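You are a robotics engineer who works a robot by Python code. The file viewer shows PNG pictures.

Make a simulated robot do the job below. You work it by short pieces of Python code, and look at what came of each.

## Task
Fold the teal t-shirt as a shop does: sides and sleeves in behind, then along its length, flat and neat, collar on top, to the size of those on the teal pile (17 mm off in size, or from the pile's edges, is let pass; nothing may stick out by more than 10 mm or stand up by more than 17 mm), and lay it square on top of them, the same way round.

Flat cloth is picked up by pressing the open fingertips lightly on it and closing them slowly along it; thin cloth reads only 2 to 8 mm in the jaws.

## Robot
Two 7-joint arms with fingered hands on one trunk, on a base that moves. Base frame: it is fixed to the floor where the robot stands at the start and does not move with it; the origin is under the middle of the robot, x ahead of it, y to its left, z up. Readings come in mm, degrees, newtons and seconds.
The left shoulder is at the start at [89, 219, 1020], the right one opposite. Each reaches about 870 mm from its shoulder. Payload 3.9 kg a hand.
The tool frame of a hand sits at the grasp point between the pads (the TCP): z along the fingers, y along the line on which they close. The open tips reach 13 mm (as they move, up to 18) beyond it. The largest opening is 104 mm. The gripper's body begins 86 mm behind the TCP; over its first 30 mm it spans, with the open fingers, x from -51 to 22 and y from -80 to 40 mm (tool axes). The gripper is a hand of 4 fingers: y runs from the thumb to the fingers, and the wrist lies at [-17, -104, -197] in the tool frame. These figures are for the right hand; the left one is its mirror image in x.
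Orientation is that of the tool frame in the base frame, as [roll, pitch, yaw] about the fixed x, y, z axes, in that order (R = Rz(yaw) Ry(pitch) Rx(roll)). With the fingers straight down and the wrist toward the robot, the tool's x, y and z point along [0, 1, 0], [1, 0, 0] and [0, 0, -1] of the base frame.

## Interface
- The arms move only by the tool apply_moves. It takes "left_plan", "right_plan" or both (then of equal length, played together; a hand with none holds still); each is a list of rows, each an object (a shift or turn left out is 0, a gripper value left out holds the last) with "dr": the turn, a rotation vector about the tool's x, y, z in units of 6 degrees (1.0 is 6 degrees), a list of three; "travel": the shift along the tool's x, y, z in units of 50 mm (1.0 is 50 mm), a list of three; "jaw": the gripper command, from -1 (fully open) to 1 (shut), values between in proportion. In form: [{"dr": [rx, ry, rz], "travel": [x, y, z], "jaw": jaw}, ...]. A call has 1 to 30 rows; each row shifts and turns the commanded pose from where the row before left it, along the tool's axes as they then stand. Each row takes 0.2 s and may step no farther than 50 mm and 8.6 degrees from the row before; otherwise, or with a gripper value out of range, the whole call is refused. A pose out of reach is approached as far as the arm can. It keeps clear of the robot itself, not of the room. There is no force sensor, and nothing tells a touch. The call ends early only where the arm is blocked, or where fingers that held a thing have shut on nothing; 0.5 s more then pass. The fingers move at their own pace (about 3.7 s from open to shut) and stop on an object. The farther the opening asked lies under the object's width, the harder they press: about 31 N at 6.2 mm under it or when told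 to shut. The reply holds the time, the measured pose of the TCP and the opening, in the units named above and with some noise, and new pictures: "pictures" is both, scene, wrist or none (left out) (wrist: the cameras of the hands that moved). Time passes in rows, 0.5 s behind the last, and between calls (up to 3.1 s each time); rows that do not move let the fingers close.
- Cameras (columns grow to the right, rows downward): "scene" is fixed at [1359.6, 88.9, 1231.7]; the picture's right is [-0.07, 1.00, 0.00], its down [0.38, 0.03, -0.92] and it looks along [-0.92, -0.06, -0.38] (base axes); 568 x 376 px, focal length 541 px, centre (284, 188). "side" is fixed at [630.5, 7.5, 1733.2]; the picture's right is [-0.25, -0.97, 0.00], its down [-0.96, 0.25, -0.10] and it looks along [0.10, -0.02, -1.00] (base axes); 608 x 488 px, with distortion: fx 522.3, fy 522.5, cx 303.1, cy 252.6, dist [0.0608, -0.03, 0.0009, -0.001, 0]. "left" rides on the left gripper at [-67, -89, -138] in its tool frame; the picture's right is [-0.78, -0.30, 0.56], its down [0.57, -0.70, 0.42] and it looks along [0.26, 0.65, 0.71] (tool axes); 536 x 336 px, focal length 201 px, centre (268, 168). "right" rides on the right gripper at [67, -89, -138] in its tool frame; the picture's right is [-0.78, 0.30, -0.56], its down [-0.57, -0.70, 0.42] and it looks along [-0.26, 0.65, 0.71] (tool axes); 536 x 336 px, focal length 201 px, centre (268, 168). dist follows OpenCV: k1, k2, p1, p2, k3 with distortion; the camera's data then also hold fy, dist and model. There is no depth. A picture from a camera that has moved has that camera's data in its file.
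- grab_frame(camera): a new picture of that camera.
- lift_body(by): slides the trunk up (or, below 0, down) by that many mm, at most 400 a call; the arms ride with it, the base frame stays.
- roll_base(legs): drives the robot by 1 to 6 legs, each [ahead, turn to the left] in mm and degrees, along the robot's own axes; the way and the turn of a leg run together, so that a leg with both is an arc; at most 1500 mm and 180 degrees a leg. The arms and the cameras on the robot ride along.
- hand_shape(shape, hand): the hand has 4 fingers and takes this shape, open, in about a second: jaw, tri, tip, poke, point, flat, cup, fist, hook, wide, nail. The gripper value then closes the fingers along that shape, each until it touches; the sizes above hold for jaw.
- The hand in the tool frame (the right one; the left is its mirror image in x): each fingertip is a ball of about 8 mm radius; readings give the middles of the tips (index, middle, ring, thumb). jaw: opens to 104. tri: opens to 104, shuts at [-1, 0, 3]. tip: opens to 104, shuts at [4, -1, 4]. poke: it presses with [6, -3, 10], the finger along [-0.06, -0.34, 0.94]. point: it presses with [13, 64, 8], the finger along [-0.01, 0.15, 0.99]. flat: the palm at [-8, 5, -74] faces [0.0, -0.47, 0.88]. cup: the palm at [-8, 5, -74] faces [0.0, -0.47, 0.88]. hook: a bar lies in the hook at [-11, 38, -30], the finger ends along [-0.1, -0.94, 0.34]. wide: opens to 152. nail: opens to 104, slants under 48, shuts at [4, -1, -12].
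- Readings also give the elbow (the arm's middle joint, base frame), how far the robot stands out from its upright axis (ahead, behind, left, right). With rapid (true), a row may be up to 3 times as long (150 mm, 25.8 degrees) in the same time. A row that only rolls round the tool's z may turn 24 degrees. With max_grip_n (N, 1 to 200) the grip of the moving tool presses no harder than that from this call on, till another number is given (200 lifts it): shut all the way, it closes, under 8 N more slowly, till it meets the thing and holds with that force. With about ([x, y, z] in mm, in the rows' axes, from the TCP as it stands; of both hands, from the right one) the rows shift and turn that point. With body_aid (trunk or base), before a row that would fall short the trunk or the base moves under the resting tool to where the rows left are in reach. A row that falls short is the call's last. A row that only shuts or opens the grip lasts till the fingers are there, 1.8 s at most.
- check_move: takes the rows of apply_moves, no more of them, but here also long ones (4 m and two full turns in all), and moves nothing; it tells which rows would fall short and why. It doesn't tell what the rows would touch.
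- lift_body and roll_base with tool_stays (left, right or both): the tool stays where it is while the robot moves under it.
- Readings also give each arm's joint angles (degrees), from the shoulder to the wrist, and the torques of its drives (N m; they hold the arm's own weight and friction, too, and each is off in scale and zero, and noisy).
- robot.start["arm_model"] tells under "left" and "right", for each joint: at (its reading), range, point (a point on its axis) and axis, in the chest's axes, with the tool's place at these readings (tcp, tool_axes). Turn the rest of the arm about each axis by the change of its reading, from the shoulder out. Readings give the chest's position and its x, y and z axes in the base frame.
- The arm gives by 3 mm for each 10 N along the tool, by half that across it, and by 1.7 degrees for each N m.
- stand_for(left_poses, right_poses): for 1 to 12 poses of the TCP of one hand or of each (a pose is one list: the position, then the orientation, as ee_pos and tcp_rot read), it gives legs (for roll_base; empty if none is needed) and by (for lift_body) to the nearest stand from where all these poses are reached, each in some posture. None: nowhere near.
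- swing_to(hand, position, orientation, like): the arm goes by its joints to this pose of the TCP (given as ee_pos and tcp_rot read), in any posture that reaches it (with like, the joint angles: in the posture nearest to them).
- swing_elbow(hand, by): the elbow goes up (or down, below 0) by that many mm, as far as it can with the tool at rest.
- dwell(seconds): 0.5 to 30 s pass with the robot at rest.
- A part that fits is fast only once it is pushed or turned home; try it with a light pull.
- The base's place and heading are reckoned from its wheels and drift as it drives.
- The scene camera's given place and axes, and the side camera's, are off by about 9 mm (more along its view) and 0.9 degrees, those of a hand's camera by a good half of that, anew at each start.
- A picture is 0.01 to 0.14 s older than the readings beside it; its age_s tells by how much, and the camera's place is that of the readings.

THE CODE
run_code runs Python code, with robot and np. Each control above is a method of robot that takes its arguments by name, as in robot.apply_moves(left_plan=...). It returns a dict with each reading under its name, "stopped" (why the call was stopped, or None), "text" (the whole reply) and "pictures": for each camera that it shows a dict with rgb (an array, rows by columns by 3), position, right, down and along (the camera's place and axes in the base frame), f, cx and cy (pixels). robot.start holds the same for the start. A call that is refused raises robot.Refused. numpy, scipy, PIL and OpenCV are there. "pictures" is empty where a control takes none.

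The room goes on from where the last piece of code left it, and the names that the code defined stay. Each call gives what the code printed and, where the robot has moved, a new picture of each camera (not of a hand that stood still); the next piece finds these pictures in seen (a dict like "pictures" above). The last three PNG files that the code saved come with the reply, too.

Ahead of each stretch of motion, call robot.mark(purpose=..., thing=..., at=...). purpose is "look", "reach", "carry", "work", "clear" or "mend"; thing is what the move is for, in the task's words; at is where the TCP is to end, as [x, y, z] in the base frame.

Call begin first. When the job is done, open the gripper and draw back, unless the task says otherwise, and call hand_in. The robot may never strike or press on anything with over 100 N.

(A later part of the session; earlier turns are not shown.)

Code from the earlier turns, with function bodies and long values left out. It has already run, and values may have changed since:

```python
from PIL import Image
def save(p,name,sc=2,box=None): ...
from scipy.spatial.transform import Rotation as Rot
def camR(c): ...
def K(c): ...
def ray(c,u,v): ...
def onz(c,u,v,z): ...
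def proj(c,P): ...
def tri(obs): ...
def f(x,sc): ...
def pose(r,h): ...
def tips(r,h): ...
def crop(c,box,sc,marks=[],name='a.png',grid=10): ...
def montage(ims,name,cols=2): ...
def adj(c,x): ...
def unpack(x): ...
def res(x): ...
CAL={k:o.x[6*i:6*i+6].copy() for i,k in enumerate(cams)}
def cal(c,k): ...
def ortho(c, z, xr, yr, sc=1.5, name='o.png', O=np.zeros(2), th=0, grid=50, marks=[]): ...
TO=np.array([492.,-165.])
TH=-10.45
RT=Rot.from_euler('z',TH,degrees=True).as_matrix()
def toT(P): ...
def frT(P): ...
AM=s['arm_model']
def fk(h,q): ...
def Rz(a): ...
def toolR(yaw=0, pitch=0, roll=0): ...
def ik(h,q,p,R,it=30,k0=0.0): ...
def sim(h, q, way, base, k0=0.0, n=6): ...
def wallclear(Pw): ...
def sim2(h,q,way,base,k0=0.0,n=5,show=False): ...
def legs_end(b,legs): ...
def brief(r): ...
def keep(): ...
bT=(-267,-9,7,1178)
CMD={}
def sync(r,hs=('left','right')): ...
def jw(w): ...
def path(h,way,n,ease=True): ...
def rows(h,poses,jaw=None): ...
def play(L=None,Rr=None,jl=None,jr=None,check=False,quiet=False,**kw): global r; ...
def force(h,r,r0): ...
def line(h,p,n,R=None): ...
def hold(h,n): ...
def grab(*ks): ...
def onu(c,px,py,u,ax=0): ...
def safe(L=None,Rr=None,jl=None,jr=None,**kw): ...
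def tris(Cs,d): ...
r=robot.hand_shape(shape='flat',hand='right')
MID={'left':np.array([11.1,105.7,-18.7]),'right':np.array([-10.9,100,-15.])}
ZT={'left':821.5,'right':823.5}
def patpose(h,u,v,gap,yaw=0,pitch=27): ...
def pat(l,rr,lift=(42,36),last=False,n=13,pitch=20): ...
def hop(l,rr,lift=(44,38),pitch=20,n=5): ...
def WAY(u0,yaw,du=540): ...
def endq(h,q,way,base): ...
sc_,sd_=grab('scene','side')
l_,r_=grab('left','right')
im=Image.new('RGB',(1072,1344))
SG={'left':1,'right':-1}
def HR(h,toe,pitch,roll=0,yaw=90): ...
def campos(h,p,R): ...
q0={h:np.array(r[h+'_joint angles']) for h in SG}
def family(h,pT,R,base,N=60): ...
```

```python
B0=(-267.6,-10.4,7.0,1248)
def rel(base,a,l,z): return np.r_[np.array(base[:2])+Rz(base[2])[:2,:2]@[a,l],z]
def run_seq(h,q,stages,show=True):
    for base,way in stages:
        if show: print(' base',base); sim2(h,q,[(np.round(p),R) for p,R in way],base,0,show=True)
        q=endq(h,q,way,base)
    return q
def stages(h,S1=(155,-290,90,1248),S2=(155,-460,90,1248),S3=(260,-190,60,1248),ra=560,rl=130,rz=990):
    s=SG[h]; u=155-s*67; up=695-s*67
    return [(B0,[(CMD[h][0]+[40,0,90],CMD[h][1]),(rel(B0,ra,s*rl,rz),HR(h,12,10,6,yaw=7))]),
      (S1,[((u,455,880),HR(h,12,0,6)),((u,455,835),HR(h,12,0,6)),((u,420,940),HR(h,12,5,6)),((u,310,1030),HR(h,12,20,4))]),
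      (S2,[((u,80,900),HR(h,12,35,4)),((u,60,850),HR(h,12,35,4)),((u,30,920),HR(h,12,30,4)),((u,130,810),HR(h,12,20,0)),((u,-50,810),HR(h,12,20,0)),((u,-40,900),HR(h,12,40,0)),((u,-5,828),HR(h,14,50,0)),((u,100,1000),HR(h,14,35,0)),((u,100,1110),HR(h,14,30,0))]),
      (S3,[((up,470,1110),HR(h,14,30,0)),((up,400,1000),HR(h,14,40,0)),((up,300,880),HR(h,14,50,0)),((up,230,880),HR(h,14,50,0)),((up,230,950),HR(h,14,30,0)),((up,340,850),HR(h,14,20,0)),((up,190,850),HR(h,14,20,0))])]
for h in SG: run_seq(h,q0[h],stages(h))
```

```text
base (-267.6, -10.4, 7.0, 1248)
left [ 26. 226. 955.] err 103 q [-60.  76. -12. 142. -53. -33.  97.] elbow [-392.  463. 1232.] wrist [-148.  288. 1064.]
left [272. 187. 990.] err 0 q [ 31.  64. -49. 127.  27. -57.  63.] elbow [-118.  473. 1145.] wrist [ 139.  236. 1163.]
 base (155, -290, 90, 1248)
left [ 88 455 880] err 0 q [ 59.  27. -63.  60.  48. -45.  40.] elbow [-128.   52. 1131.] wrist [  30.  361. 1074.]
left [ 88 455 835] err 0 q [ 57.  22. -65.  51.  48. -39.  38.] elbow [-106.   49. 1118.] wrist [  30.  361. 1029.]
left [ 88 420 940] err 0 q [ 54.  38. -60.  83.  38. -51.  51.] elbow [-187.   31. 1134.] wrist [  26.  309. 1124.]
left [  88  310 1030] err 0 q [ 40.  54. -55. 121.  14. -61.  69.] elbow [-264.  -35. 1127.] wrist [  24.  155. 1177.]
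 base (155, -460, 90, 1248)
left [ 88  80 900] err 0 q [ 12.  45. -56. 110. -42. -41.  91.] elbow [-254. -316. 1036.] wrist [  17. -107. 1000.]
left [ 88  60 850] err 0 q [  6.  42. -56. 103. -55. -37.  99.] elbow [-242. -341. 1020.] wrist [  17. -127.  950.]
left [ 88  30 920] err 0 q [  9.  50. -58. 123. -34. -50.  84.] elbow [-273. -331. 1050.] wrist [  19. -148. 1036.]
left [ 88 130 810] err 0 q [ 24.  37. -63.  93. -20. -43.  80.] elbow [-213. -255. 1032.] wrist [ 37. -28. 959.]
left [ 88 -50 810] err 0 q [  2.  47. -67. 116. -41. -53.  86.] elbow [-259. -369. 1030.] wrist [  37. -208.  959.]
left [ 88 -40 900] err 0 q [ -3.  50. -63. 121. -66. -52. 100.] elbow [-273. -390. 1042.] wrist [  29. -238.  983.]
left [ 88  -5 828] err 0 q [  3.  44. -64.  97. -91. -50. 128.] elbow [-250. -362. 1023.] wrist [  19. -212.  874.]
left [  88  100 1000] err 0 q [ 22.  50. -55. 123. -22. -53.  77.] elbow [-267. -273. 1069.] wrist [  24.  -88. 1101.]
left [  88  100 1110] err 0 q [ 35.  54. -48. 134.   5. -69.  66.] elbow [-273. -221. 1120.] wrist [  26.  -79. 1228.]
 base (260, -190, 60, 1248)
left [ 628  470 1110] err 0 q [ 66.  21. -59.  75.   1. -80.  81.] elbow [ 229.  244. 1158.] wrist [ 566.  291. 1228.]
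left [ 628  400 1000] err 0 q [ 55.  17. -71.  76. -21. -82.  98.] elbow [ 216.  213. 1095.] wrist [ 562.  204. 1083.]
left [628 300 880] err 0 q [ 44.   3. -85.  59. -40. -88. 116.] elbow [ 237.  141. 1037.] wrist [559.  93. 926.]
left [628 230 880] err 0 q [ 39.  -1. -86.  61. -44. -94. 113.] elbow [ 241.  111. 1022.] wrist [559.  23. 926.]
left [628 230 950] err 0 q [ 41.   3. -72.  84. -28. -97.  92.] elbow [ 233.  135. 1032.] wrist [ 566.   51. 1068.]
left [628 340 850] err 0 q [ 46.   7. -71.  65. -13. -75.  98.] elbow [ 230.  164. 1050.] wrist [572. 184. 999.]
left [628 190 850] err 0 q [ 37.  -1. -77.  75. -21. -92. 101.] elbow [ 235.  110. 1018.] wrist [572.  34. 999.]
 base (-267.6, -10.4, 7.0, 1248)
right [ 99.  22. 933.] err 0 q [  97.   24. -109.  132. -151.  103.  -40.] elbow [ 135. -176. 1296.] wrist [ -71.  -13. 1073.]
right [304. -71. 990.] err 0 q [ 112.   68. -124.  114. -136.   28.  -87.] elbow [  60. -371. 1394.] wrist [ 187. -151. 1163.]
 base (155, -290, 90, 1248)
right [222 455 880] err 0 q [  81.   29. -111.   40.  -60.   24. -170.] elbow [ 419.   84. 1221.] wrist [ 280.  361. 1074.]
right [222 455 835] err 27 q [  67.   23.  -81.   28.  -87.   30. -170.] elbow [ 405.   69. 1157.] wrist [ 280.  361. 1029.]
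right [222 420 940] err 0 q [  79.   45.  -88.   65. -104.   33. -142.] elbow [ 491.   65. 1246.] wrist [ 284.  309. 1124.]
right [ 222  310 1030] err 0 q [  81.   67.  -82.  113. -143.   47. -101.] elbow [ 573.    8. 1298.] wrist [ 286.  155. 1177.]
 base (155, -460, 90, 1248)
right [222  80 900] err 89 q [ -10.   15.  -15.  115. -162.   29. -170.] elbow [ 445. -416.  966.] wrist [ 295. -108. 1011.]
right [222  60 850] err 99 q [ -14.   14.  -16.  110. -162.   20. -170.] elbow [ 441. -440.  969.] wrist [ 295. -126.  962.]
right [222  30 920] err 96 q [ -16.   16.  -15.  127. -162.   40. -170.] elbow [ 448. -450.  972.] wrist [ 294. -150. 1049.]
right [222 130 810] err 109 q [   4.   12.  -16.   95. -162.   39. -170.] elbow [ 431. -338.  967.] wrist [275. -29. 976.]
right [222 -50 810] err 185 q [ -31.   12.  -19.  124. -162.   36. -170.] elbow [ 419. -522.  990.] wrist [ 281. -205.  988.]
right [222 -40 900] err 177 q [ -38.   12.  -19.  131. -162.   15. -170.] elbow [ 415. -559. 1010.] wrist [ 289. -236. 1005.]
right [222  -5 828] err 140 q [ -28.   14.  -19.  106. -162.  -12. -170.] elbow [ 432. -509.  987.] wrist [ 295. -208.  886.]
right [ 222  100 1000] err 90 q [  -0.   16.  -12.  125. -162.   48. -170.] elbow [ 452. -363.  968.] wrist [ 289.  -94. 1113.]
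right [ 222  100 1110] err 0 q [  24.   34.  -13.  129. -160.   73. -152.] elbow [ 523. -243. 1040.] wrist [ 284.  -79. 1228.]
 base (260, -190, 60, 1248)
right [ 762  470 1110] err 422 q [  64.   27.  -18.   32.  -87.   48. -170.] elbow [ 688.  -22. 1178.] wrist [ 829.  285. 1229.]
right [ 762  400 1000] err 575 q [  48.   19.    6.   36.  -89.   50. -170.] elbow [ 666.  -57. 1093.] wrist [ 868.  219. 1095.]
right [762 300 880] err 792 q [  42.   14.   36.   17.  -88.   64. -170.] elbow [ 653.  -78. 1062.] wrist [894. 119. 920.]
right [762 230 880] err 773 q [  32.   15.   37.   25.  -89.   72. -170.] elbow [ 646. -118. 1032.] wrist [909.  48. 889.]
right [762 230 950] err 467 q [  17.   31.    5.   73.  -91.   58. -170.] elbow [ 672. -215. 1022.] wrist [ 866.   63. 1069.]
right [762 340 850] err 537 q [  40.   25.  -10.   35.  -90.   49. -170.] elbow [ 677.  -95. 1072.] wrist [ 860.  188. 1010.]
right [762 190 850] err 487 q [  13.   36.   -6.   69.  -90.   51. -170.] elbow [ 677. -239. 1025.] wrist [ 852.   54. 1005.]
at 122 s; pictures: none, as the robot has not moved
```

```python
def jpath(h,qa,qb,base,n=10):
    Rb=Rz(base[2]); o=np.array([base[0],base[1],base[3]])
    for t in np.linspace(0,1,n+1):
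        q=qa+(qb-qa)*t; p,R,P,A=fk(h,q); print('%.1f'%t,'tcp',np.round(Rb@p+o),'z',np.round(Rb@R[:,2],2),'cam',np.round(campos(h,Rb@p+o,Rb@R)),'elbow',np.round(Rb@P[3]+o),'wr',np.round(Rb@P[5]+o))
WL=[(np.array([110.,215,950]),toolR(-5,18,-2)),(rel(B0,540,130,990),HR('left',12,10,6,yaw=7))]
sim2('left',q0['left'],WL,B0,0,show=True); qL=endq('left',q0['left'],WL,B0)
WR=[(np.array([150.,-20,990]),toolR(10,15,2))]
sim2('right',q0['right'],WR,B0,0,show=True); qR1=endq('right',q0['right'],WR,B0)
pR=rel(B0,540,-130,990); RR_=HR('right',12,10,6,yaw=7)
Rb=Rz(7); o=np.array([B0[0],B0[1],B0[3]])
qR,e,P=ik('right',qL,Rb.T@(pR-o),Rb.T@RR_); print(qR,e)
jpath('right',qR1,qR,B0)
for h,q in (('left',qL),('right',qR)): run_seq(h,q,stages(h)[1:])
```

```text
left [110. 215. 950.] err 67 q [-23.  67. -30. 142. -14. -47.  66.] elbow [-320.  467. 1127.] wrist [ -41.  268. 1082.]
left [252.5 184.4 990. ] err 0 q [ 22.  58. -40. 130.  24. -63.  57.] elbow [-141.  460. 1104.] wrist [ 120.  233. 1163.]
right [150. -20. 990.] err 0 q [ 106.   55. -109.  141. -146.   76.  -57.] elbow [ 100. -314. 1375.] wrist [   5.  -70. 1152.]
[ 23.   60.2 -41.7 130.3  24.5 -61.4  58.8] 0.00011133401816391719
0.0 tcp [150. -20. 990.] z [ 0.2  0.1 -1. ] cam [  19.   20. 1102.] elbow [ 100. -314. 1376.] wr [   5.  -70. 1152.]
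0.1 tcp [ 56.  19. 962.] z [-0.2  0.3 -0.9] cam [   1.   39. 1129.] elbow [ 107. -325. 1343.] wr [ -10.  -59. 1160.]
0.2 tcp [-25.  70. 985.] z [-0.5  0.6 -0.6] cam [   8.   51. 1158.] elbow [ 109. -336. 1310.] wr [ -17.  -48. 1174.]
0.3 tcp [ -67.  123. 1049.] z [-0.5  0.8 -0.2] cam [  33.   51. 1177.] elbow [ 106. -349. 1278.] wr [ -14.  -40. 1191.]
0.4 tcp [ -55.  164. 1127.] z [-0.2  1.   0.1] cam [  62.   40. 1179.] elbow [  99. -362. 1247.] wr [  -0.  -37. 1208.]
0.5 tcp [   7.  182. 1193.] z [0.2 0.9 0.3] cam [  84.   24. 1167.] elbow [  87. -376. 1217.] wr [  23.  -39. 1222.]
0.6 tcp [  99.  170. 1224.] z [0.6 0.8 0.1] cam [  96.    8. 1153.] elbow [  71. -389. 1190.] wr [  53.  -48. 1228.]
0.7 tcp [ 194.  130. 1210.] z [ 0.8  0.5 -0.2] cam [ 103.   -6. 1142.] elbow [  51. -403. 1166.] wr [  86.  -64. 1225.]
0.8 tcp [ 267.   68. 1155.] z [ 0.8  0.3 -0.5] cam [ 113.  -19. 1137.] elbow [  28. -416. 1145.] wr [ 119.  -88. 1213.]
0.9 tcp [ 299.   -3. 1075.] z [ 0.5  0.2 -0.8] cam [ 134.  -35. 1131.] elbow [   2. -428. 1127.] wr [ 147. -118. 1192.]
1.0 tcp [284. -74. 990.] z [ 0.1  0.2 -1. ] cam [ 161.  -61. 1117.] elbow [ -27. -440. 1114.] wr [ 167. -153. 1163.]
 base (155, -290, 90, 1248)
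left [ 88 455 880] err 0 q [ 56.  25. -57.  59.  44. -47.  37.] elbow [-121.   47. 1119.] wrist [  30.  361. 1074.]
left [ 88 455 835] err 0 q [ 55.  20. -59.  50.  44. -41.  35.] elbow [-101.   44. 1108.] wrist [  30.  361. 1029.]
left [ 88 420 940] err 0 q [ 50.  35. -54.  83.  36. -54.  47.] elbow [-178.   24. 1114.] wrist [  26.  309. 1124.]
left [  88  310 1030] err 0 q [ 35.  49. -49. 121.  13. -63.  63.] elbow [-252.  -44. 1099.] wrist [  24.  155. 1177.]
 base (155, -460, 90, 1248)
left [ 88  80 900] err 0 q [  6.  40. -50. 110. -42. -38.  84.] elbow [-237. -338. 1017.] wrist [  17. -107. 1000.]
left [ 88  60 850] err 0 q [  1.  37. -49. 103. -55. -32.  92.] elbow [-222. -367. 1002.] wrist [  17. -127.  950.]
left [ 88  30 920] err 0 q [  4.  45. -53. 123. -33. -47.  77.] elbow [-257. -354. 1030.] wrist [  19. -148. 1036.]
left [ 88 130 810] err 0 q [ 20.  34. -57.  92. -20. -42.  73.] elbow [-201. -272. 1016.] wrist [ 37. -28. 959.]
left [ 88 -50 810] err 0 q [ -4.  43. -61. 116. -42. -50.  80.] elbow [-244. -397. 1017.] wrist [  37. -208.  959.]
left [ 88 -40 900] err 0 q [-10.  46. -56. 121. -69. -46.  96.] elbow [-257. -422. 1029.] wrist [  29. -238.  983.]
left [ 88  -5 828] err 0 q [ -2.  42. -58.  97. -95. -46. 129.] elbow [-242. -384. 1015.] wrist [  19. -212.  874.]
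left [  88  100 1000] err 0 q [ 16.  45. -49. 123. -22. -52.  69.] elbow [-250. -291. 1042.] wrist [  24.  -88. 1101.]
left [  88  100 1110] err 0 q [ 30.  48. -43. 134.   4. -71.  59.] elbow [-254. -230. 1086.] wrist [  26.  -79. 1228.]
 base (260, -190, 60, 1248)
left [ 628  470 1110] err 0 q [ 63.  18. -54.  74.  -4. -79.  77.] elbow [ 234.  234. 1142.] wrist [ 566.  291. 1228.]
left [ 628  400 1000] err 0 q [ 51.  15. -67.  75. -25. -81.  95.] elbow [ 216.  202. 1080.] wrist [ 562.  204. 1083.]
left [628 300 880] err 0 q [ 41.   3. -81.  58. -44. -86. 114.] elbow [ 233.  132. 1030.] wrist [559.  93. 926.]
left [628 230 880] err 0 q [ 36.  -2. -83.  61. -48. -92. 112.] elbow [ 237.  102. 1015.] wrist [559.  23. 926.]
left [628 230 950] err 0 q [ 37.   1. -69.  83. -33. -95.  90.] elbow [ 231.  120. 1022.] wrist [ 566.   51. 1068.]
left [628 340 850] err 0 q [ 43.   5. -66.  64. -17. -75.  95.] elbow [ 230.  152. 1041.] wrist [572. 184. 999.]
left [628 190 850] err 0 q [ 34.  -2. -74.  74. -26. -90.  98.] elbow [ 232.   96. 1010.] wrist [572.  34. 999.]
 base (155, -290, 90, 1248)
right [222 455 880] err 0 q [ 56.  25. -57.  59.  44. -47.  37.] elbow [ 431.   47. 1119.] wrist [ 280.  361. 1074.]
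right [222 455 835] err 0 q [ 55.  20. -59.  50.  44. -41.  35.] elbow [ 410.   44. 1108.] wrist [ 280.  361. 1029.]
right [222 420 940] err 0 q [ 50.  35. -54.  83.  36. -54.  47.] elbow [ 487.   24. 1114.] wrist [ 284.  309. 1124.]
right [ 222  310 1030] err 0 q [ 35.  49. -49. 121.  13. -63.  63.] elbow [ 562.  -44. 1099.] wrist [ 286.  155. 1177.]
 base (155, -460, 90, 1248)
right [222  80 900] err 0 q [  6.  40. -50. 110. -42. -38.  84.] elbow [ 547. -338. 1017.] wrist [ 293. -107. 1000.]
right [222  60 850] err 0 q [  1.  36. -49. 103. -55. -32.  92.] elbow [ 532. -367. 1002.] wrist [ 293. -127.  950.]
right [222  30 920] err 0 q [  4.  45. -53. 123. -33. -48.  77.] elbow [ 567. -354. 1030.] wrist [ 291. -147. 1037.]
right [222 130 810] err 0 q [ 20.  34. -57.  92. -20. -42.  73.] elbow [ 511. -272. 1016.] wrist [273. -28. 959.]
right [222 -50 810] err 0 q [ -4.  42. -61. 116. -42. -50.  80.] elbow [ 554. -397. 1017.] wrist [ 273. -208.  959.]
right [222 -40 900] err 0 q [-10.  46. -56. 121. -69. -46.  96.] elbow [ 567. -422. 1029.] wrist [ 281. -238.  983.]
right [222  -5 828] err 0 q [ -2.  42. -58.  97. -95. -46. 129.] elbow [ 552. -384. 1015.] wrist [ 291. -212.  874.]
right [ 222  100 1000] err 0 q [ 16.  44. -49. 123. -22. -52.  69.] elbow [ 560. -291. 1042.] wrist [ 286.  -88. 1101.]
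right [ 222  100 1110] err 0 q [ 30.  48. -43. 134.   4. -71.  59.] elbow [ 564. -230. 1086.] wrist [ 284.  -79. 1228.]
 base (260, -190, 60, 1248)
right [ 762  470 1110] err 0 q [ 69.  39. -46.  58.  97. -37. -30.] elbow [ 719.  -46. 1211.] wrist [ 824.  291. 1228.]
right [ 762  400 1000] err 0 q [ 43.  43. -35.  75. 105. -25. -48.] elbow [ 733. -134. 1118.] wrist [ 828.  204. 1083.]
right [762 300 880] err 0 q [ 18.  30.  -8.  74. 117. -40. -87.] elbow [ 663. -203. 1017.] wrist [831.  93. 926.]
right [762 230 880] err 0 q [  5.  34.  -3.  86. 119. -42. -86.] elbow [ 653. -269. 1010.] wrist [831.  23. 926.]
right [762 230 950] err 0 q [ 22.  70. -35. 106. 103. -19. -36.] elbow [ 763. -285. 1157.] wrist [ 824.   51. 1068.]
right [762 340 850] err 0 q [ 43.  45. -52.  71.  94. -25. -37.] elbow [ 732. -139. 1113.] wrist [818. 184. 999.]
right [762 190 850] err 0 q [ 23.  70. -48. 102.  96. -16. -34.] elbow [ 761. -280. 1151.] wrist [818.  34. 999.]
at 122 s; pictures: none, as the robot has not moved
```

```python
def jeval(h,qa,qb,n=20):
    ps=[];cs=[]
    for t in np.linspace(0,1,n+1):
        p,R,P,A=fk(h,qa+(qb-qa)*t); ps.append(p); cs.append(campos(h,p,R))
    ps=np.array(ps); d=ps[-1]-ps[0]; s=np.clip((ps-ps[0])@d/(d@d+1e-6),0,1); dev=np.linalg.norm(ps-ps[0]-s[:,None]*d,axis=1).max()
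    return dev,min(ps[0,2],ps[-1,2])-ps[:,2].min(),ps[:,0].min(),ps[:,1].max(),np.linalg.norm(np.diff(ps,axis=0),axis=1).sum()
res=[]
for a in (420,480,540):
  for l in (-130,-220):
    for z in (960,1020):
      for pi in (0,15,30):
        W=[(rel(B0,a,l,z),HR('right',0,pi,0,yaw=7))]
        qa=endq('right',q0['right'],W,B0)
        for (a2,l2,z2,p2) in ((540,-200,1000,10),(600,-220,1020,20),(540,-280,1000,20),(480,-250,1000,20)):
            qb,e,P=ik('right',np.array([40,55,-60,115,25,-50,60.]),Rb.T@(rel(B0,a2,l2,z2)-o),Rb.T@HR('right',12,p2,6,yaw=7))
            res.append((np.round(jeval('right',qa,qb)),(a,l,z,pi),(a2,l2,z2,p2),np.round(qa),np.round(qb)))
res.sort(key=lambda x:x[0][4])
for x in res[:8]: print(x)
print()
res.sort(key=lambda x:x[0][0])
for x in res[:8]: print(x)
```

```text
(array([ 143.,    0.,  411., -123.,  348.]), (420, -220, 1020, 15), (480, -250, 1000, 20), array([ 131.,  111., -145.,  142., -150.,   52.,  -95.]), array([-22.,  99., -14., 134.,  -9., -22., 100.]))
(array([152.,   0., 393., -74., 397.]), (420, -220, 1020, 0), (480, -250, 1000, 20), array([ 134.,  100., -143.,  139., -122.,   48., -108.]), array([-22.,  99., -14., 134.,  -9., -22., 100.]))
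(array([157.,   0., 444., -70., 399.]), (480, -220, 1020, 0), (480, -250, 1000, 20), array([ 121.,   90., -130.,  127., -116.,   44., -110.]), array([-22.,  99., -14., 134.,  -9., -22., 100.]))
(array([158.,   0., 480., -69., 402.]), (540, -220, 1020, 0), (480, -250, 1000, 20), array([ 118.,   81., -128.,  114., -109.,   38., -115.]), array([-22.,  99., -14., 134.,  -9., -22., 100.]))
(array([ 166.,    0.,  421., -119.,  429.]), (420, -220, 1020, 15), (540, -280, 1000, 20), array([ 131.,  111., -145.,  142., -150.,   52.,  -95.]), array([  1.,  94., -30., 126.,  10., -20.,  82.]))
(array([133.,   0., 476., -16., 439.]), (540, -130, 1020, 0), (480, -250, 1000, 20), array([ 105.,   70., -107.,  113., -114.,   52., -103.]), array([-22.,  99., -14., 134.,  -9., -22., 100.]))
(array([187.,  15., 478., -47., 455.]), (540, -220, 960, 0), (480, -250, 1000, 20), array([ 115.,   72., -134.,  112., -120.,   32.,  -98.]), array([-22.,  99., -14., 134.,  -9., -22., 100.]))
(array([164.,   0., 507., -64., 458.]), (540, -220, 1020, 0), (540, -280, 1000, 20), array([ 118.,   81., -128.,  114., -109.,   38., -115.]), array([  1.,  94., -30., 126.,  10., -20.,  82.]))

(array([133.,   0., 476., -16., 439.]), (540, -130, 1020, 0), (480, -250, 1000, 20), array([ 105.,   70., -107.,  113., -114.,   52., -103.]), array([-22.,  99., -14., 134.,  -9., -22., 100.]))
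(array([138.,   0., 417., -10., 460.]), (480, -130, 1020, 0), (480, -250, 1000, 20), array([ 106.,   76., -107.,  126., -118.,   56.,  -96.]), array([-22.,  99., -14., 134.,  -9., -22., 100.]))
(array([141.,   0., 483.,  -7., 509.]), (540, -130, 1020, 0), (540, -280, 1000, 20), array([ 105.,   70., -107.,  113., -114.,   52., -103.]), array([  1.,  94., -30., 126.,  10., -20.,  82.]))
(array([ 143.,    0.,  411., -123.,  348.]), (420, -220, 1020, 15), (480, -250, 1000, 20), array([ 131.,  111., -145.,  142., -150.,   52.,  -95.]), array([-22.,  99., -14., 134.,  -9., -22., 100.]))
(array([143.,   0., 359.,  -4., 491.]), (420, -130, 1020, 0), (480, -250, 1000, 20), array([ 108.,   80., -107.,  138., -121.,   61.,  -89.]), array([-22.,  99., -14., 134.,  -9., -22., 100.]))
(array([148.,   0., 423.,  -1., 543.]), (480, -130, 1020, 0), (540, -280, 1000, 20), array([ 106.,   76., -107.,  126., -118.,   56.,  -96.]), array([  1.,  94., -30., 126.,  10., -20.,  82.]))
(array([151.,  10., 464.,  -6., 467.]), (540, -130, 960, 0), (480, -250, 1000, 20), array([ 102.,   64., -113.,  111., -122.,   47.,  -94.]), array([-22.,  99., -14., 134.,  -9., -22., 100.]))
(array([152.,   0., 393., -74., 397.]), (420, -220, 1020, 0), (480, -250, 1000, 20), array([ 134.,  100., -143.,  139., -122.,   48., -108.]), array([-22.,  99., -14., 134.,  -9., -22., 100.]))
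at 122 s; pictures: none, as the robot has not moved
```

```python
WR=[(CMD['right'][0]+[45,-5,95],toolR(7,15,0)),(rel(B0,540,-130,1020),toolR(7,0,0))]
sim2('right',q0['right'],WR,B0,0,show=True); qa=endq('right',q0['right'],WR,B0)
for (a2,l2,z2,p2) in ((560,-200,1000,10),(580,-180,1000,10),(560,-230,1000,15)):
    for seed in ([40,55,-60,115,25,-50,60.],[10,50,-30,115,25,-50,50.],[60,70,-80,115,25,-40,70.]):
        qb,e,P=ik('right',np.array(seed),Rb.T@(rel(B0,a2,l2,z2)-o),Rb.T@HR('right',5,p2,3,yaw=7))
        qq=run_seq('right',qb,stages('right')[1:3],show=False)
        print((a2,l2,z2,p2),np.round(qb),np.round(Rb@P[3]+o),np.round(jeval('right',qa,qb)),'end',np.round(qq))
from scipy.optimize import fsolve
for d1 in (0,100,200):
  for ds in (0,150,300):
    f=lambda x: legs_end(B0[:3],[(d1,x[0]),(ds,0),(x[1],83-x[0])])[:2]-[155,-290]
    x=fsolve(f,[-80,500]); print(d1,ds,x,f(x))
```

```text
right [104.3  16.5 938.2] err 0 q [  94.   35. -104.  135. -148.   94.  -51.] elbow [ 137. -233. 1301.] wrist [ -44.  -19. 1101.]
right [ 284.2  -73.6 1020. ] err 0 q [  93.   72.  -93.  114. -116.   58. -107.] elbow [  61. -399. 1341.] wrist [ 183. -103. 1216.]
(560, -200, 1000, 10) [ 30.  77. -49. 129.  27. -55.  70.] [ -28. -473. 1193.] [237.   0. 472.  51. 694.] end [ 38.  57. -50. 135.   6. -68.  70.]
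(560, -200, 1000, 10) [ 15.  56. -28. 128.  25. -67.  51.] [ -53. -439. 1091.] [300.   0. 455.  94. 865.] end [ 26.  39. -38. 133.   2. -72.  51.]
(560, -200, 1000, 10) [ 54.  86. -76. 130.  25. -47.  84.] [ -11. -471. 1263.] [196.   0. 478.  25. 578.] end [ 59.  71. -71. 136.   7. -62.  88.]
(580, -180, 1000, 10) [ 35.  71. -51. 125.  28. -58.  69.] [  -5. -455. 1177.] [252.   0. 475.  62. 714.] end [ 38.  57. -50. 135.   6. -68.  70.]
(580, -180, 1000, 10) [ 21.  52. -32. 124.  24. -69.  51.] [ -29. -420. 1084.] [309.   0. 460. 101. 869.] end [ 25.  39. -38. 133.   1. -73.  50.]
(580, -180, 1000, 10) [ 56.  80. -76. 126.  27. -50.  83.] [  12. -457. 1251.] [210.   0. 481.  36. 597.] end [ 59.  71. -71. 136.   7. -62.  88.]
(560, -230, 1000, 15) [ 22.  82. -45. 129.  20. -47.  74.] [ -56. -488. 1205.] [206.   0. 475.  32. 637.] end [ 38.  58. -50. 135.   6. -68.  70.]
(560, -230, 1000, 15) [  7.  59. -24. 129.  22. -58.  51.] [ -84. -455. 1095.] [282.   0. 454.  84. 841.] end [ 26.  40. -38. 133.   2. -72.  51.]
(560, -230, 1000, 15) [ 47.  91. -74. 130.  14. -40.  90.] [ -38. -484. 1269.] [163.   0. 483.   3. 518.] end [ 59.  71. -72. 136.   7. -62.  89.]
0 0 [-164.  1309.5] [-0.  0.]
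0 150 [-131.1 1035.7] [-0.  0.]
0 300 [-91.5 600.8] [ 0. -0.]
100 0 [-153.1 1049.9] [ 0. -0.]
100 150 [-116.7  755.7] [ 0. -0.]
100 300 [-74.7 326.7] [0. 0.]
200 0 [-140.8  803.6] [-0.  0.]
200 150 [-100.6  488.6] [0. 0.]
200 300 [-56.5  67.3] [0. 0.]
at 122 s; pictures: none, as the robot has not moved
```

```python
pL=rel(B0,550,200,1000); RL=HR('left',5,15,3,yaw=7)
pR=rel(B0,560,-230,1000); RR_=HR('right',5,15,3,yaw=7)
qb,e,P=ik('right',np.array([47,91,-74,130,14,-40,90.]),Rb.T@(pR-o),Rb.T@RR_); print(np.round(qb),e)
WL=[(CMD['left'][0]+[110,12,35],toolR(-3,21,-1)),(pL,RL)]
sim2('left',q0['left'],WL,B0,0,show=True)
run_seq('right',qb,stages('right')[1:])
L=path('left',WL,12); Rr=path('right',WR,12)
play(L,Rr,check=True)
```

```text
[ 47.  91. -74. 130.  14. -40.  90.] 8.152553425683757e-06
left [ 96.3 238.4 900. ] err 0 q [-40.  31. -22. 140. -11. -36.  27.] elbow [-413.  319. 1044.] wrist [ -70.  267. 1046.]
left [ 253.9  255.1 1000. ] err 0 q [  4.  31. -17. 129.  12. -72.  31.] elbow [-194.  365.  998.] wrist [ 102.  277. 1162.]
 base (155, -290, 90, 1248)
right [222 455 880] err 0 q [ 69.  32. -85.  62.  59. -36.  51.] elbow [ 446.   69. 1180.] wrist [ 280.  361. 1074.]
right [222 455 835] err 0 q [ 66.  26. -86.  53.  59. -31.  49.] elbow [ 424.   66. 1156.] wrist [ 280.  361. 1029.]
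right [222 420 940] err 0 q [ 69.  45. -83.  85.  45. -40.  66.] elbow [ 508.   51. 1204.] wrist [ 284.  309. 1124.]
right [ 222  310 1030] err 0 q [ 60.  65. -77. 122.  14. -54.  88.] elbow [ 590.  -11. 1218.] wrist [ 286.  155. 1177.]
 base (155, -460, 90, 1248)
right [222  80 900] err 0 q [ 32.  56. -78. 111. -41. -50. 111.] elbow [ 590. -245. 1105.] wrist [ 293. -107. 1000.]
right [222  60 850] err 0 q [ 27.  53. -79. 105. -50. -49. 116.] elbow [ 581. -261. 1080.] wrist [ 293. -127.  950.]
right [222  30 920] err 0 q [ 31.  61. -80. 124. -33. -57. 104.] elbow [ 607. -257. 1121.] wrist [ 291. -147. 1037.]
right [222 130 810] err 0 q [ 40.  45. -83.  93. -19. -45. 100.] elbow [ 542. -200. 1092.] wrist [273. -28. 959.]
right [222 -50 810] err 0 q [ 24.  54. -88. 118. -37. -62. 103.] elbow [ 588. -281. 1077.] wrist [ 273. -208.  959.]
right [222 -40 900] err 0 q [ 21.  58. -86. 123. -59. -68. 110.] elbow [ 603. -295. 1088.] wrist [ 281. -238.  983.]
right [222  -5 828] err 0 q [ 21.  49. -86.  98. -77. -65. 130.] elbow [ 572. -288. 1055.] wrist [ 291. -212.  874.]
right [ 222  100 1000] err 0 q [ 44.  63. -78. 124. -23. -57. 100.] elbow [ 601. -217. 1161.] wrist [ 286.  -88. 1101.]
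right [ 222  100 1110] err 0 q [ 59.  71. -72. 136.   7. -62.  89.] elbow [ 610. -202. 1234.] wrist [ 284.  -79. 1228.]
 base (260, -190, 60, 1248)
right [ 762  470 1110] err 0 q [  98.   41. -129.   55.   52.   28.   72.] elbow [ 704.  -27. 1319.] wrist [ 824.  291. 1228.]
right [ 762  400 1000] err 0 q [  84.   53. -116.   76.   82.   29.   21.] elbow [ 750.  -84. 1272.] wrist [ 828.  204. 1083.]
right [762 300 880] err 0 q [  65.   55. -115.   77.   83.   52.    7.] elbow [ 760. -125. 1194.] wrist [831.  93. 926.]
right [762 230 880] err 0 q [  63.   65. -116.   89.   81.   55.    2.] elbow [ 777. -175. 1213.] wrist [831.  23. 926.]
right [762 230 950] err 0 q [  81.   80. -117.  107.   81.   22.    6.] elbow [ 782. -211. 1301.] wrist [ 824.   51. 1068.]
right [762 340 850] err 0 q [  77.   47. -121.   71.   73.   19.   28.] elbow [ 742.  -73. 1228.] wrist [818. 184. 999.]
right [762 190 850] err 0 q [  73.   74. -117.  102.   85.   17.   -1.] elbow [ 784. -195. 1265.] wrist [818.  34. 999.]
max step {'left_plan': (32, np.float64(1.3)), 'right_plan': (34, np.float64(2.4))}
every row is in reach
left fingertips at the last pose, as now bent (base frame): [[870.0, 11.0, 1050.0], [886.0, 37.0, 1045.0], [881.0, 66.0, 1046.0], [823.0, -5.0, 1062.0]]
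right fingertips at the last pose, as now bent (base frame): [[853.0, -278.0, 1045.0], [863.0, -306.0, 1040.0], [850.0, -333.0, 1042.0], [816.0, -252.0, 1068.0]]
at 122 s; pictures: scene, side
```

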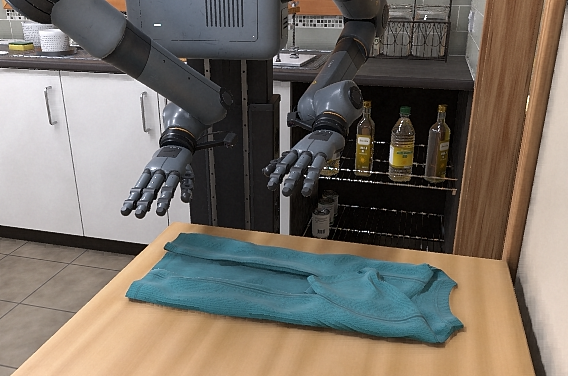

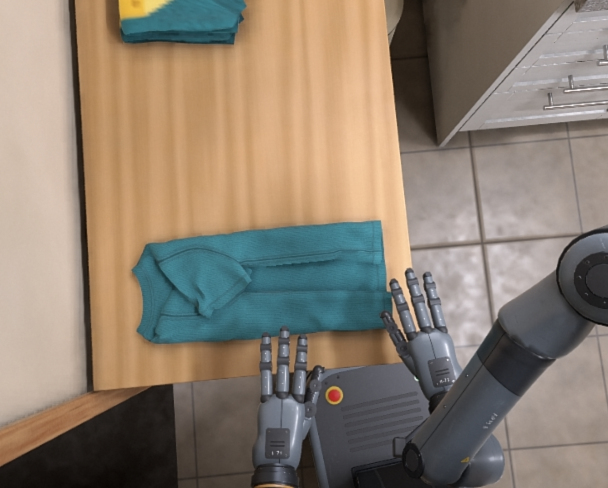

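```python
robot.mark(purpose='reach',thing='shoulders of the teal t-shirt',at=frT([155,455,880]).tolist())
r=safe(L,Rr,quiet=True)
for h in ('left','right'):
    r=robot.hand_shape(shape='jaw',hand=h)
def eul(R): return Rot.from_matrix(RT@R).as_euler('xyz',degrees=True).tolist()
try:
    r=robot.swing_to(hand='right',position=frT(pR).tolist(),orientation=eul(RR_),like=qb.tolist())
except robot.Refused as e: print('refused',e)
brief(r); sync(r)
run_seq('left',np.array(r['left_joint angles']),stages('left')[1:3])
```

```text
left err [-0.8  0.   0.5] ang [-0.2 -0.2  0.1] w 96.1 tq [8.01, 5.06, 4.9, 6.55, -1.14, 1.15, 0.03]
right err [-0.6 -0.2  1.2] ang [-0.1 -0.1 -0.3] w 96.1 tq [12.59, 2.36, 5.63, -3.59, -0.38, -0.04, 0.19]
t 130.6 stopped None
left T [253.9 254.7 999.9] rot [164.8, 3.1, 80.6] w 98.6 elbow [-193.4  392.3 1015.1] q [4.6, 37.4, -19.2, 130.1, 13.2, -69.7, 36.4]
right T [ 316.  -170.2  999.4] rot [164.9, -2.8, 92.1] w 97.6 elbow [ -36.3 -481.5 1276.2] q [51.3, 91.4, -78.6, 129.7, 12.9, -39.6, 91.9]
base T [-267.6  -10.4] 7.049999999999999 chest [227.1, -125.3, 1247.4]
 base (155, -290, 90, 1248)
left [ 88 455 880] err 0 q [ 50.  15. -37.  56.  31. -54.  26.] elbow [ -88.   31. 1086.] wrist [  30.  361. 1074.]
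left [ 88 455 835] err 0 q [ 50.  12. -39.  47.  32. -46.  25.] elbow [ -73.   30. 1083.] wrist [  30.  361. 1029.]
left [ 88 420 940] err 0 q [ 41.  21. -34.  80.  25. -62.  32.] elbow [-128.    2. 1060.] wrist [  26.  309. 1124.]
left [  88  310 1030] err 0 q [ 23.  28. -34. 119.   7. -69.  41.] elbow [-179.  -78. 1017.] wrist [  24.  155. 1177.]
 base (155, -460, 90, 1248)
left [ 88  80 900] err 0 q [ -7.  21. -37. 110. -35. -30.  54.] elbow [-156. -403.  971.] wrist [  17. -107. 1000.]
left [ 88  60 850] err 0 q [-14.  15. -33. 103. -46. -20.  59.] elbow [-126. -439.  967.] wrist [  17. -127.  950.]
left [ 88  30 920] err 0 q [-10.  27. -41. 123. -30. -41.  51.] elbow [-180. -424.  982.] wrist [  19. -148. 1036.]
left [ 88 130 810] err 0 q [  8.  19. -40.  92. -20. -39.  50.] elbow [-143. -323.  975.] wrist [ 37. -28. 959.]
left [ 88 -50 810] err 0 q [-22.  25. -45. 115. -42. -39.  56.] elbow [-166. -484.  990.] wrist [  37. -208.  959.]
left [ 88 -40 900] err 0 q [-32.  21. -37. 119. -77. -21.  80.] elbow [-146. -532. 1004.] wrist [  29. -238.  983.]
left [ 88  -5 828] err 0 q [ -12.   34.  -44.   97. -109.  -34.  133.] elbow [-211. -434.  998.] wrist [  19. -212.  874.]
left [  88  100 1000] err 22 q [ -12.  -21.   -2.  122. -162.   46.  143.] elbow [  36. -412.  978.] wrist [  21.  -90. 1102.]
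left [  88  100 1110] err 93 q [  12.   -2.   -2.  131. -162.   75.  170.] elbow [ -55. -300.  971.] wrist [  20.  -90. 1235.]
at 131 s; pictures: scene, right, left, side
```

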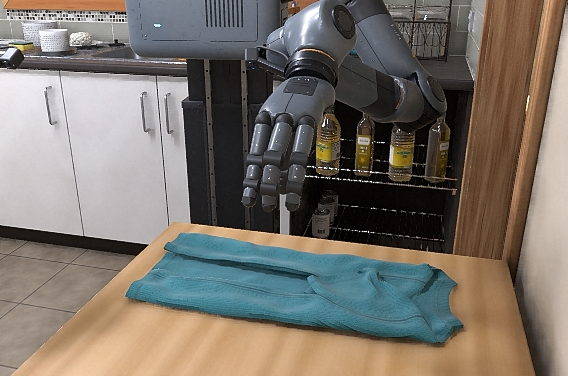

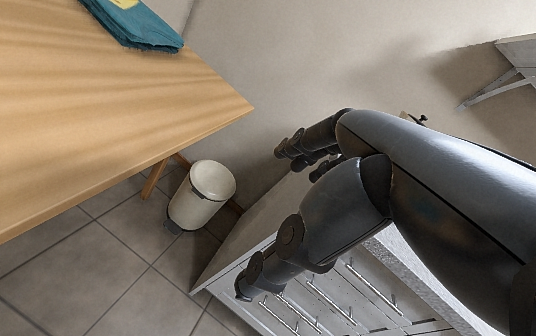

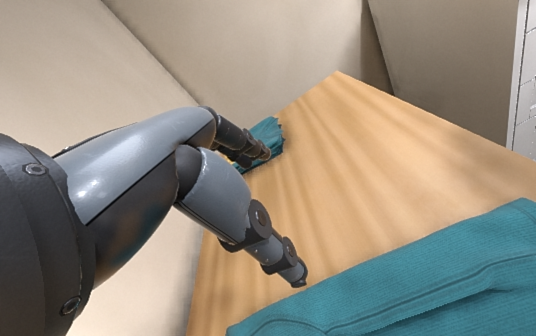

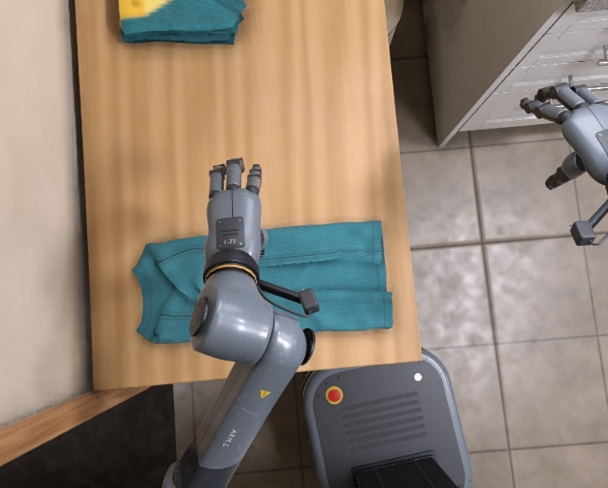

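```python
robot.mark(purpose='reach',thing='shoulders of the teal t-shirt',at=frT([155,455,880]).tolist())
r=robot.roll_base(legs=[[100,-74.7],[300,0],[326.7*42/157.7,42]])
brief(r); sync(r)
```

```text
t 139.3 stopped None
left T [ 559.4 -461.9 1000.7] rot [165.1, 3.1, 47.2] w 98.6 elbow [ 263.7 -100.9 1015.1] q [4.8, 37.5, -19.1, 130.1, 13.7, -70.1, 36.3]
right T [ 377.9 -851.7 1000.4] rot [164.9, -2.7, 58.9] w 97.6 elbow [ -87.2 -917.1 1274.9] q [51.3, 91.4, -78.4, 129.6, 13.1, -39.5, 91.6]
base T [ -21.1 -394.9] -26.55 chest [399.8, -549.8, 1247.4]
at 140 s; pictures: scene, right, left, side
```

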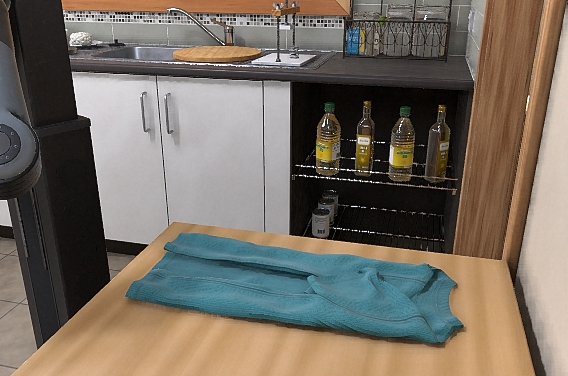

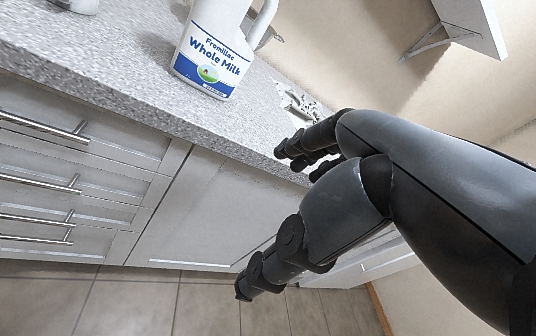

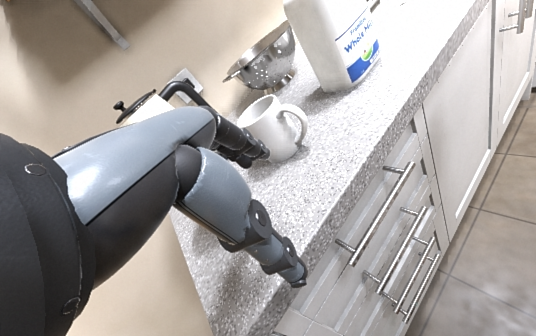

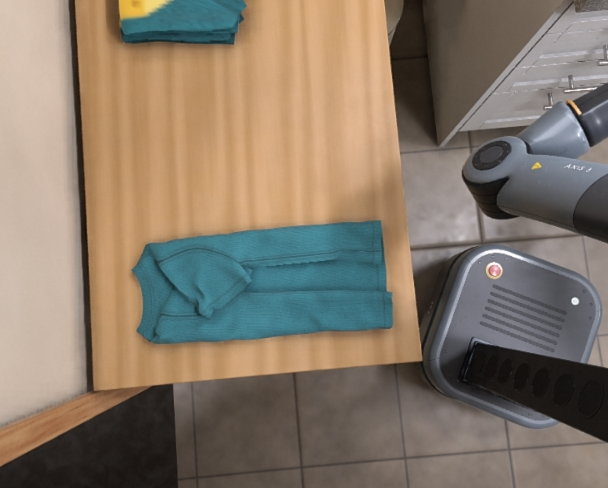

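```python
K=keep(); cl,cr=cal(K['left'],'left'),cal(K['right'],'right')
a=crop(cl,(220,0,420,180),5,name=None); b=crop(cr,(130,0,330,180),5,name=None)
im=Image.new('RGB',(2000,900)); im.paste(a,(0,0)); im.paste(b,(1000,0)); im.save('a.png')
```

```text
at 140 s; pictures: a.png
```

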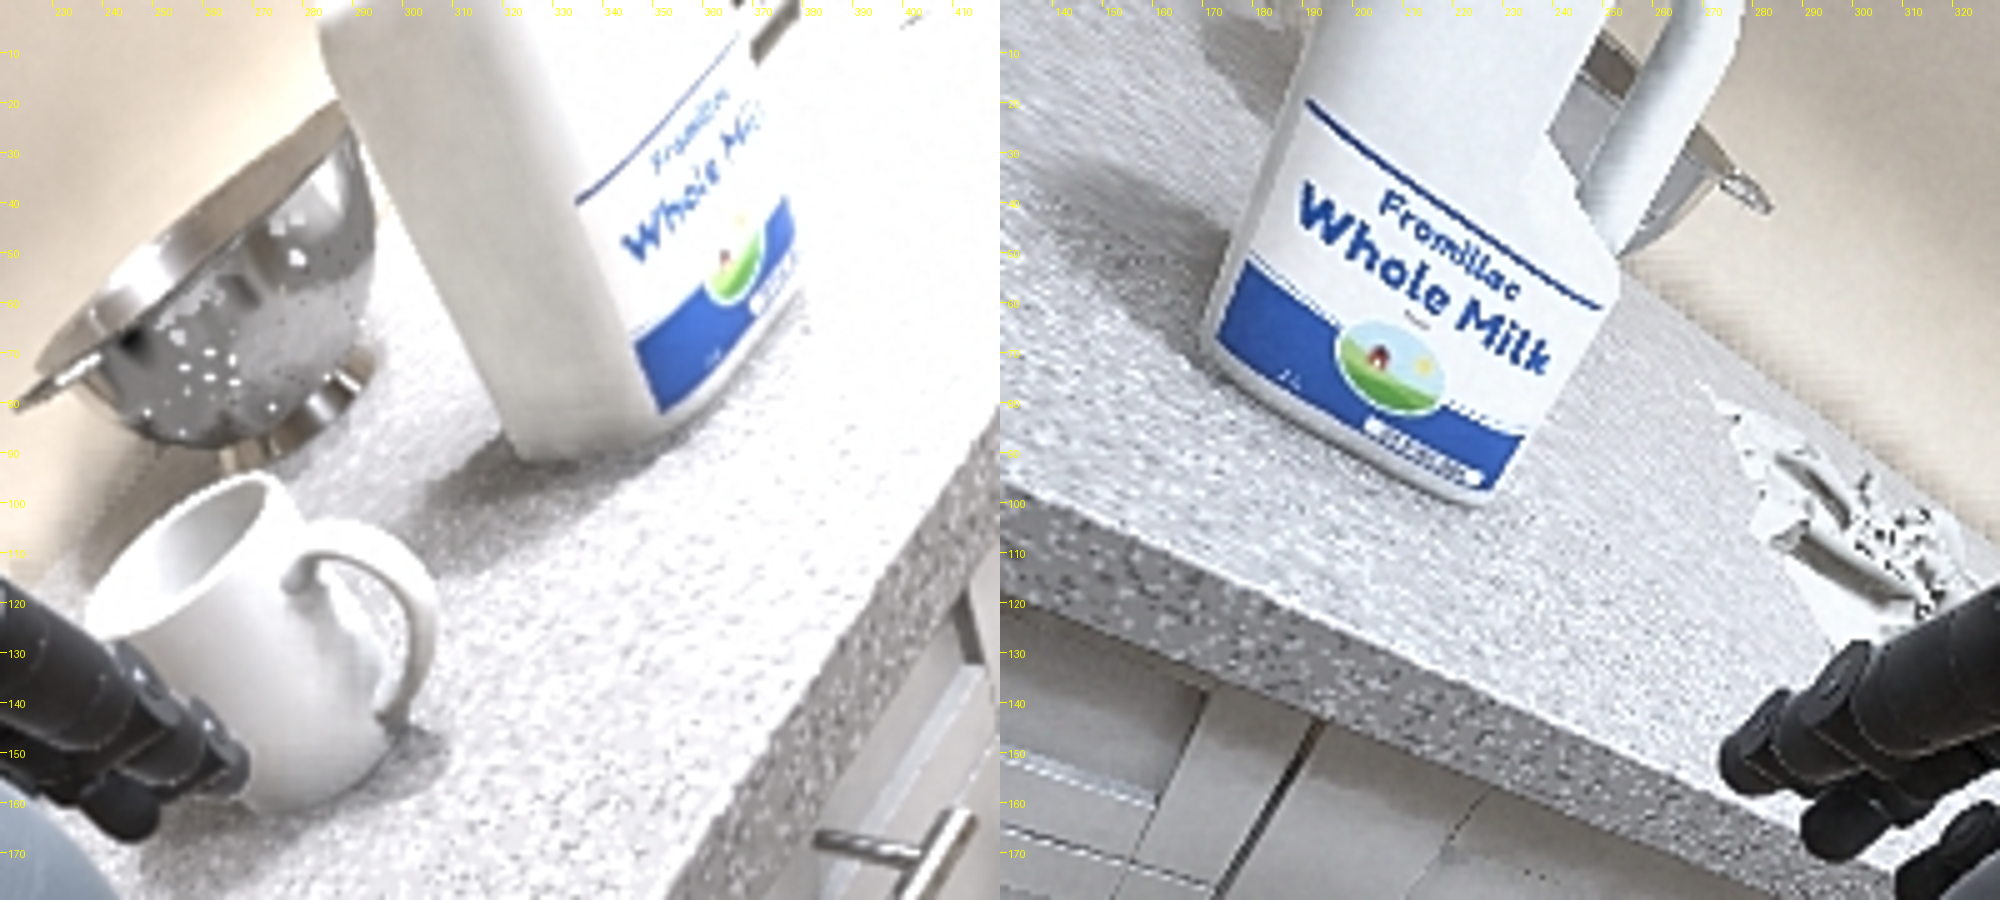

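```python
for n,(a,b) in {'label bl':((351.5,81.7),(172.7,67)),'label tl':((334.5,39.7),(190.5,19.5)),'house':((364,51),(205,70.7)),'blue tr':((376.5,38.5),(233.7,86))}.items():
    P,e=tri([(cl,*a),(cr,*b)]); print(n,toT(P),e)
z0=toT(tri([(cl,351.5,81.7),(cr,172.7,67)])[0])[2]-10
for px in ((275,162),(296,150),(363,165),(410,100)): print(px,toT(onz(cl,*px,z0)))
print('mug base from right',toT(onz(cr,85,14,z0)))
for zz in (980,990,1000,1010): print(zz,toT(onz(cl,265,113,zz)),toT(onz(cl,272,94,zz)))
b=r['robot x, y, heading']; bT=np.r_[toT([b[0],b[1],0])[:2],b[2]-TH]
f=lambda x: legs_end(bT,[(x[0],0),(x[1],90-bT[2])])[:2]-[155,-290]
print(fsolve(f,[0,240]))
for a in range(0,117,12):
    e=legs_end(bT,[(240*a/116.5,a)]); print(a,np.round(e),'R fingers',np.round(rel(e,640,-250,0)[:2]),'L fingers',np.round(rel(e,630,200,0)[:2]),'R elbow',np.round(rel(e,175,-497,0)[:2]))
```

```text
Traceback (most recent call last):
  File "code70", line 3, in <module>
    P,e=tri([(cl,*a),(cr,*b)]); print(n,toT(P),e)
        ~~~^^^^^^^^^^^^^^^^^^^
  File "code2", line 24, in tri
    return P,[np.round(proj(c,P)[0]-[u,v],1) for c,u,v in obs]
                       ~~~~^^^^^
  File "code2", line 18, in proj
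    return cv2.projectPoints(q,np.zeros(3),np.zeros(3),K(c),dist)[0][:,0]
                                                       ~^^^
TypeError: 'dict' object is not callable
at 140 s; pictures: none, as the robot has not moved
```

```python
def K(c): return np.array([[c['f'],0,c['cx']],[0,c.get('fy',c['f']),c['cy']],[0,0,1.]])
for n,(a,b) in {'label bl':((351.5,81.7),(172.7,67)),'label tl':((334.5,39.7),(190.5,19.5)),'house':((364,51),(205,70.7)),'blue tr':((376.5,38.5),(233.7,86))}.items():
    P,e=tri([(cl,*a),(cr,*b)]); print(n,toT(P),e)
z0=toT(tri([(cl,351.5,81.7),(cr,172.7,67)])[0])[2]-10
for px in ((275,162),(296,150),(363,165),(410,100)): print(px,toT(onz(cl,*px,z0)))
print('mug base from right',toT(onz(cr,85,14,z0)))
for zz in (970,980,990,1000,1010): print(zz,toT(onz(cl,255,110,zz)))
b=r['robot x, y, heading']; bT=np.r_[toT([b[0],b[1],0])[:2],b[2]-TH]
f=lambda x: legs_end(bT,[(x[0],0),(x[1],90-bT[2])])[:2]-[155,-290]
print(fsolve(f,[0,240]))
for a in range(0,117,12):
    e=legs_end(bT,[(240*a/116.5,a)]); print(a,np.round(e),'R fingers',np.round(rel(e,640,-250,0)[:2]),'L fingers',np.round(rel(e,630,200,0)[:2]),'R elbow',np.round(rel(e,175,-497,0)[:2]))
```

```text
label bl [ 675.2 -747.   923.8] [array([-1.1, -1.7]), array([-1.3,  1.8])]
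label tl [ 674.  -746.9 1006.1] [array([-1.2, -2.3]), array([-1.4,  2.4])]
house [ 666.  -794.3  951.2] [array([-1.1, -1.9]), array([-1.3,  1.8])]
blue tr [ 674.9 -851.8  945.5] [array([-2., -4.]), array([-2.7,  3.4])]
(275, 162) [ 716.8 -541.8  913.8]
(296, 150) [ 688.4 -576.4  913.8]
(363, 165) [ 559.5 -572.9  913.8]
(410, 100) [ 554.4 -690.1  913.8]
mug base from right [ 722.  -612.7  913.8]
970 [ 824.1 -622.8  970. ]
980 [ 795.9 -610.2  980. ]
990 [ 767.7 -597.6  990. ]
1000 [ 739.5 -585.  1000. ]
1010 [ 711.2 -572.4 1010. ]
[  4.  242.6]
0 [ -21. -395.  -27.] R fingers [ 440. -905.] L fingers [ 632. -498.] R elbow [ -87. -918.]
12 [   2. -404.  -15.] R fingers [ 559. -806.] L fingers [ 662. -368.] R elbow [  47. -929.]
24 [  26. -407.   -3.] R fingers [ 655. -685.] L fingers [ 665. -235.] R elbow [ 179. -912.]
36 [  51. -406.    9.] R fingers [ 723. -547.] L fingers [ 640. -105.] R elbow [ 305. -867.]
48 [  75. -399.   21.] R fingers [ 762. -398.] L fingers [588.  17.] R elbow [ 419. -798.]
60 [  97. -388.   33.] R fingers [ 768. -244.] L fingers [512. 126.] R elbow [ 517. -706.]
72 [ 116. -372.   45.] R fingers [743. -91.] L fingers [415. 217.] R elbow [ 593. -596.]
84 [ 131. -353.   57.] R fingers [686.  52.] L fingers [302. 286.] R elbow [ 644. -473.]
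96 [ 142. -331.   69.] R fingers [601. 181.] L fingers [176. 329.] R elbow [ 669. -341.]
108 [ 148. -307.   81.] R fingers [491. 289.] L fingers [ 44. 346.] R elbow [ 666. -208.]
at 140 s; pictures: none, as the robot has not moved
```

```python
hd=bT[2]
L=line('left',rel(bT,530,125,1005),6,HR('left',10,10,5,yaw=hd)); Rr=line('right',rel(bT,510,-125,1015),6,HR('right',10,10,5,yaw=hd))
r=safe(L,Rr,jw(62),jw(62),quiet=True)
r=robot.swing_elbow(hand='left',by=110)
r=robot.roll_base(legs=[[246,90-hd]])
brief(r); sync(r)
```

```text
left err [ 0.5 -0.1 -0.1] ang [-0.1  0.   0. ] w 62.6 tq [8.82, 2.92, 4.6, 6.05, -1.07, 1.04, -0.01]
right err [0.9 0.5 0.3] ang [-0.2 -0.3  0.2] w 61.6 tq [8.37, 4.79, 6.03, 0.94, -1.41, 0.16, 0.14]
t 150.7 stopped None
left T [  50.4  244.2 1004.1] rot [169.8, 5.0, 156.6] w 62.6 elbow [-295.9  -78.  1122. ] q [25.5, 61.4, -43.5, 133.6, 22.9, -66.1, 63.7]
right T [ 299.1  213.3 1014.5] rot [169.9, -4.8, 177.8] w 62.6 elbow [ 643.1  -96.1 1259.1] q [57.7, 82.4, -79.0, 139.7, 22.3, -54.0, 88.4]
base T [ 152.2 -293. ] 87.75 chest [589.6, -478.2, 1246.8]
at 151 s; pictures: scene, right, left, side
```

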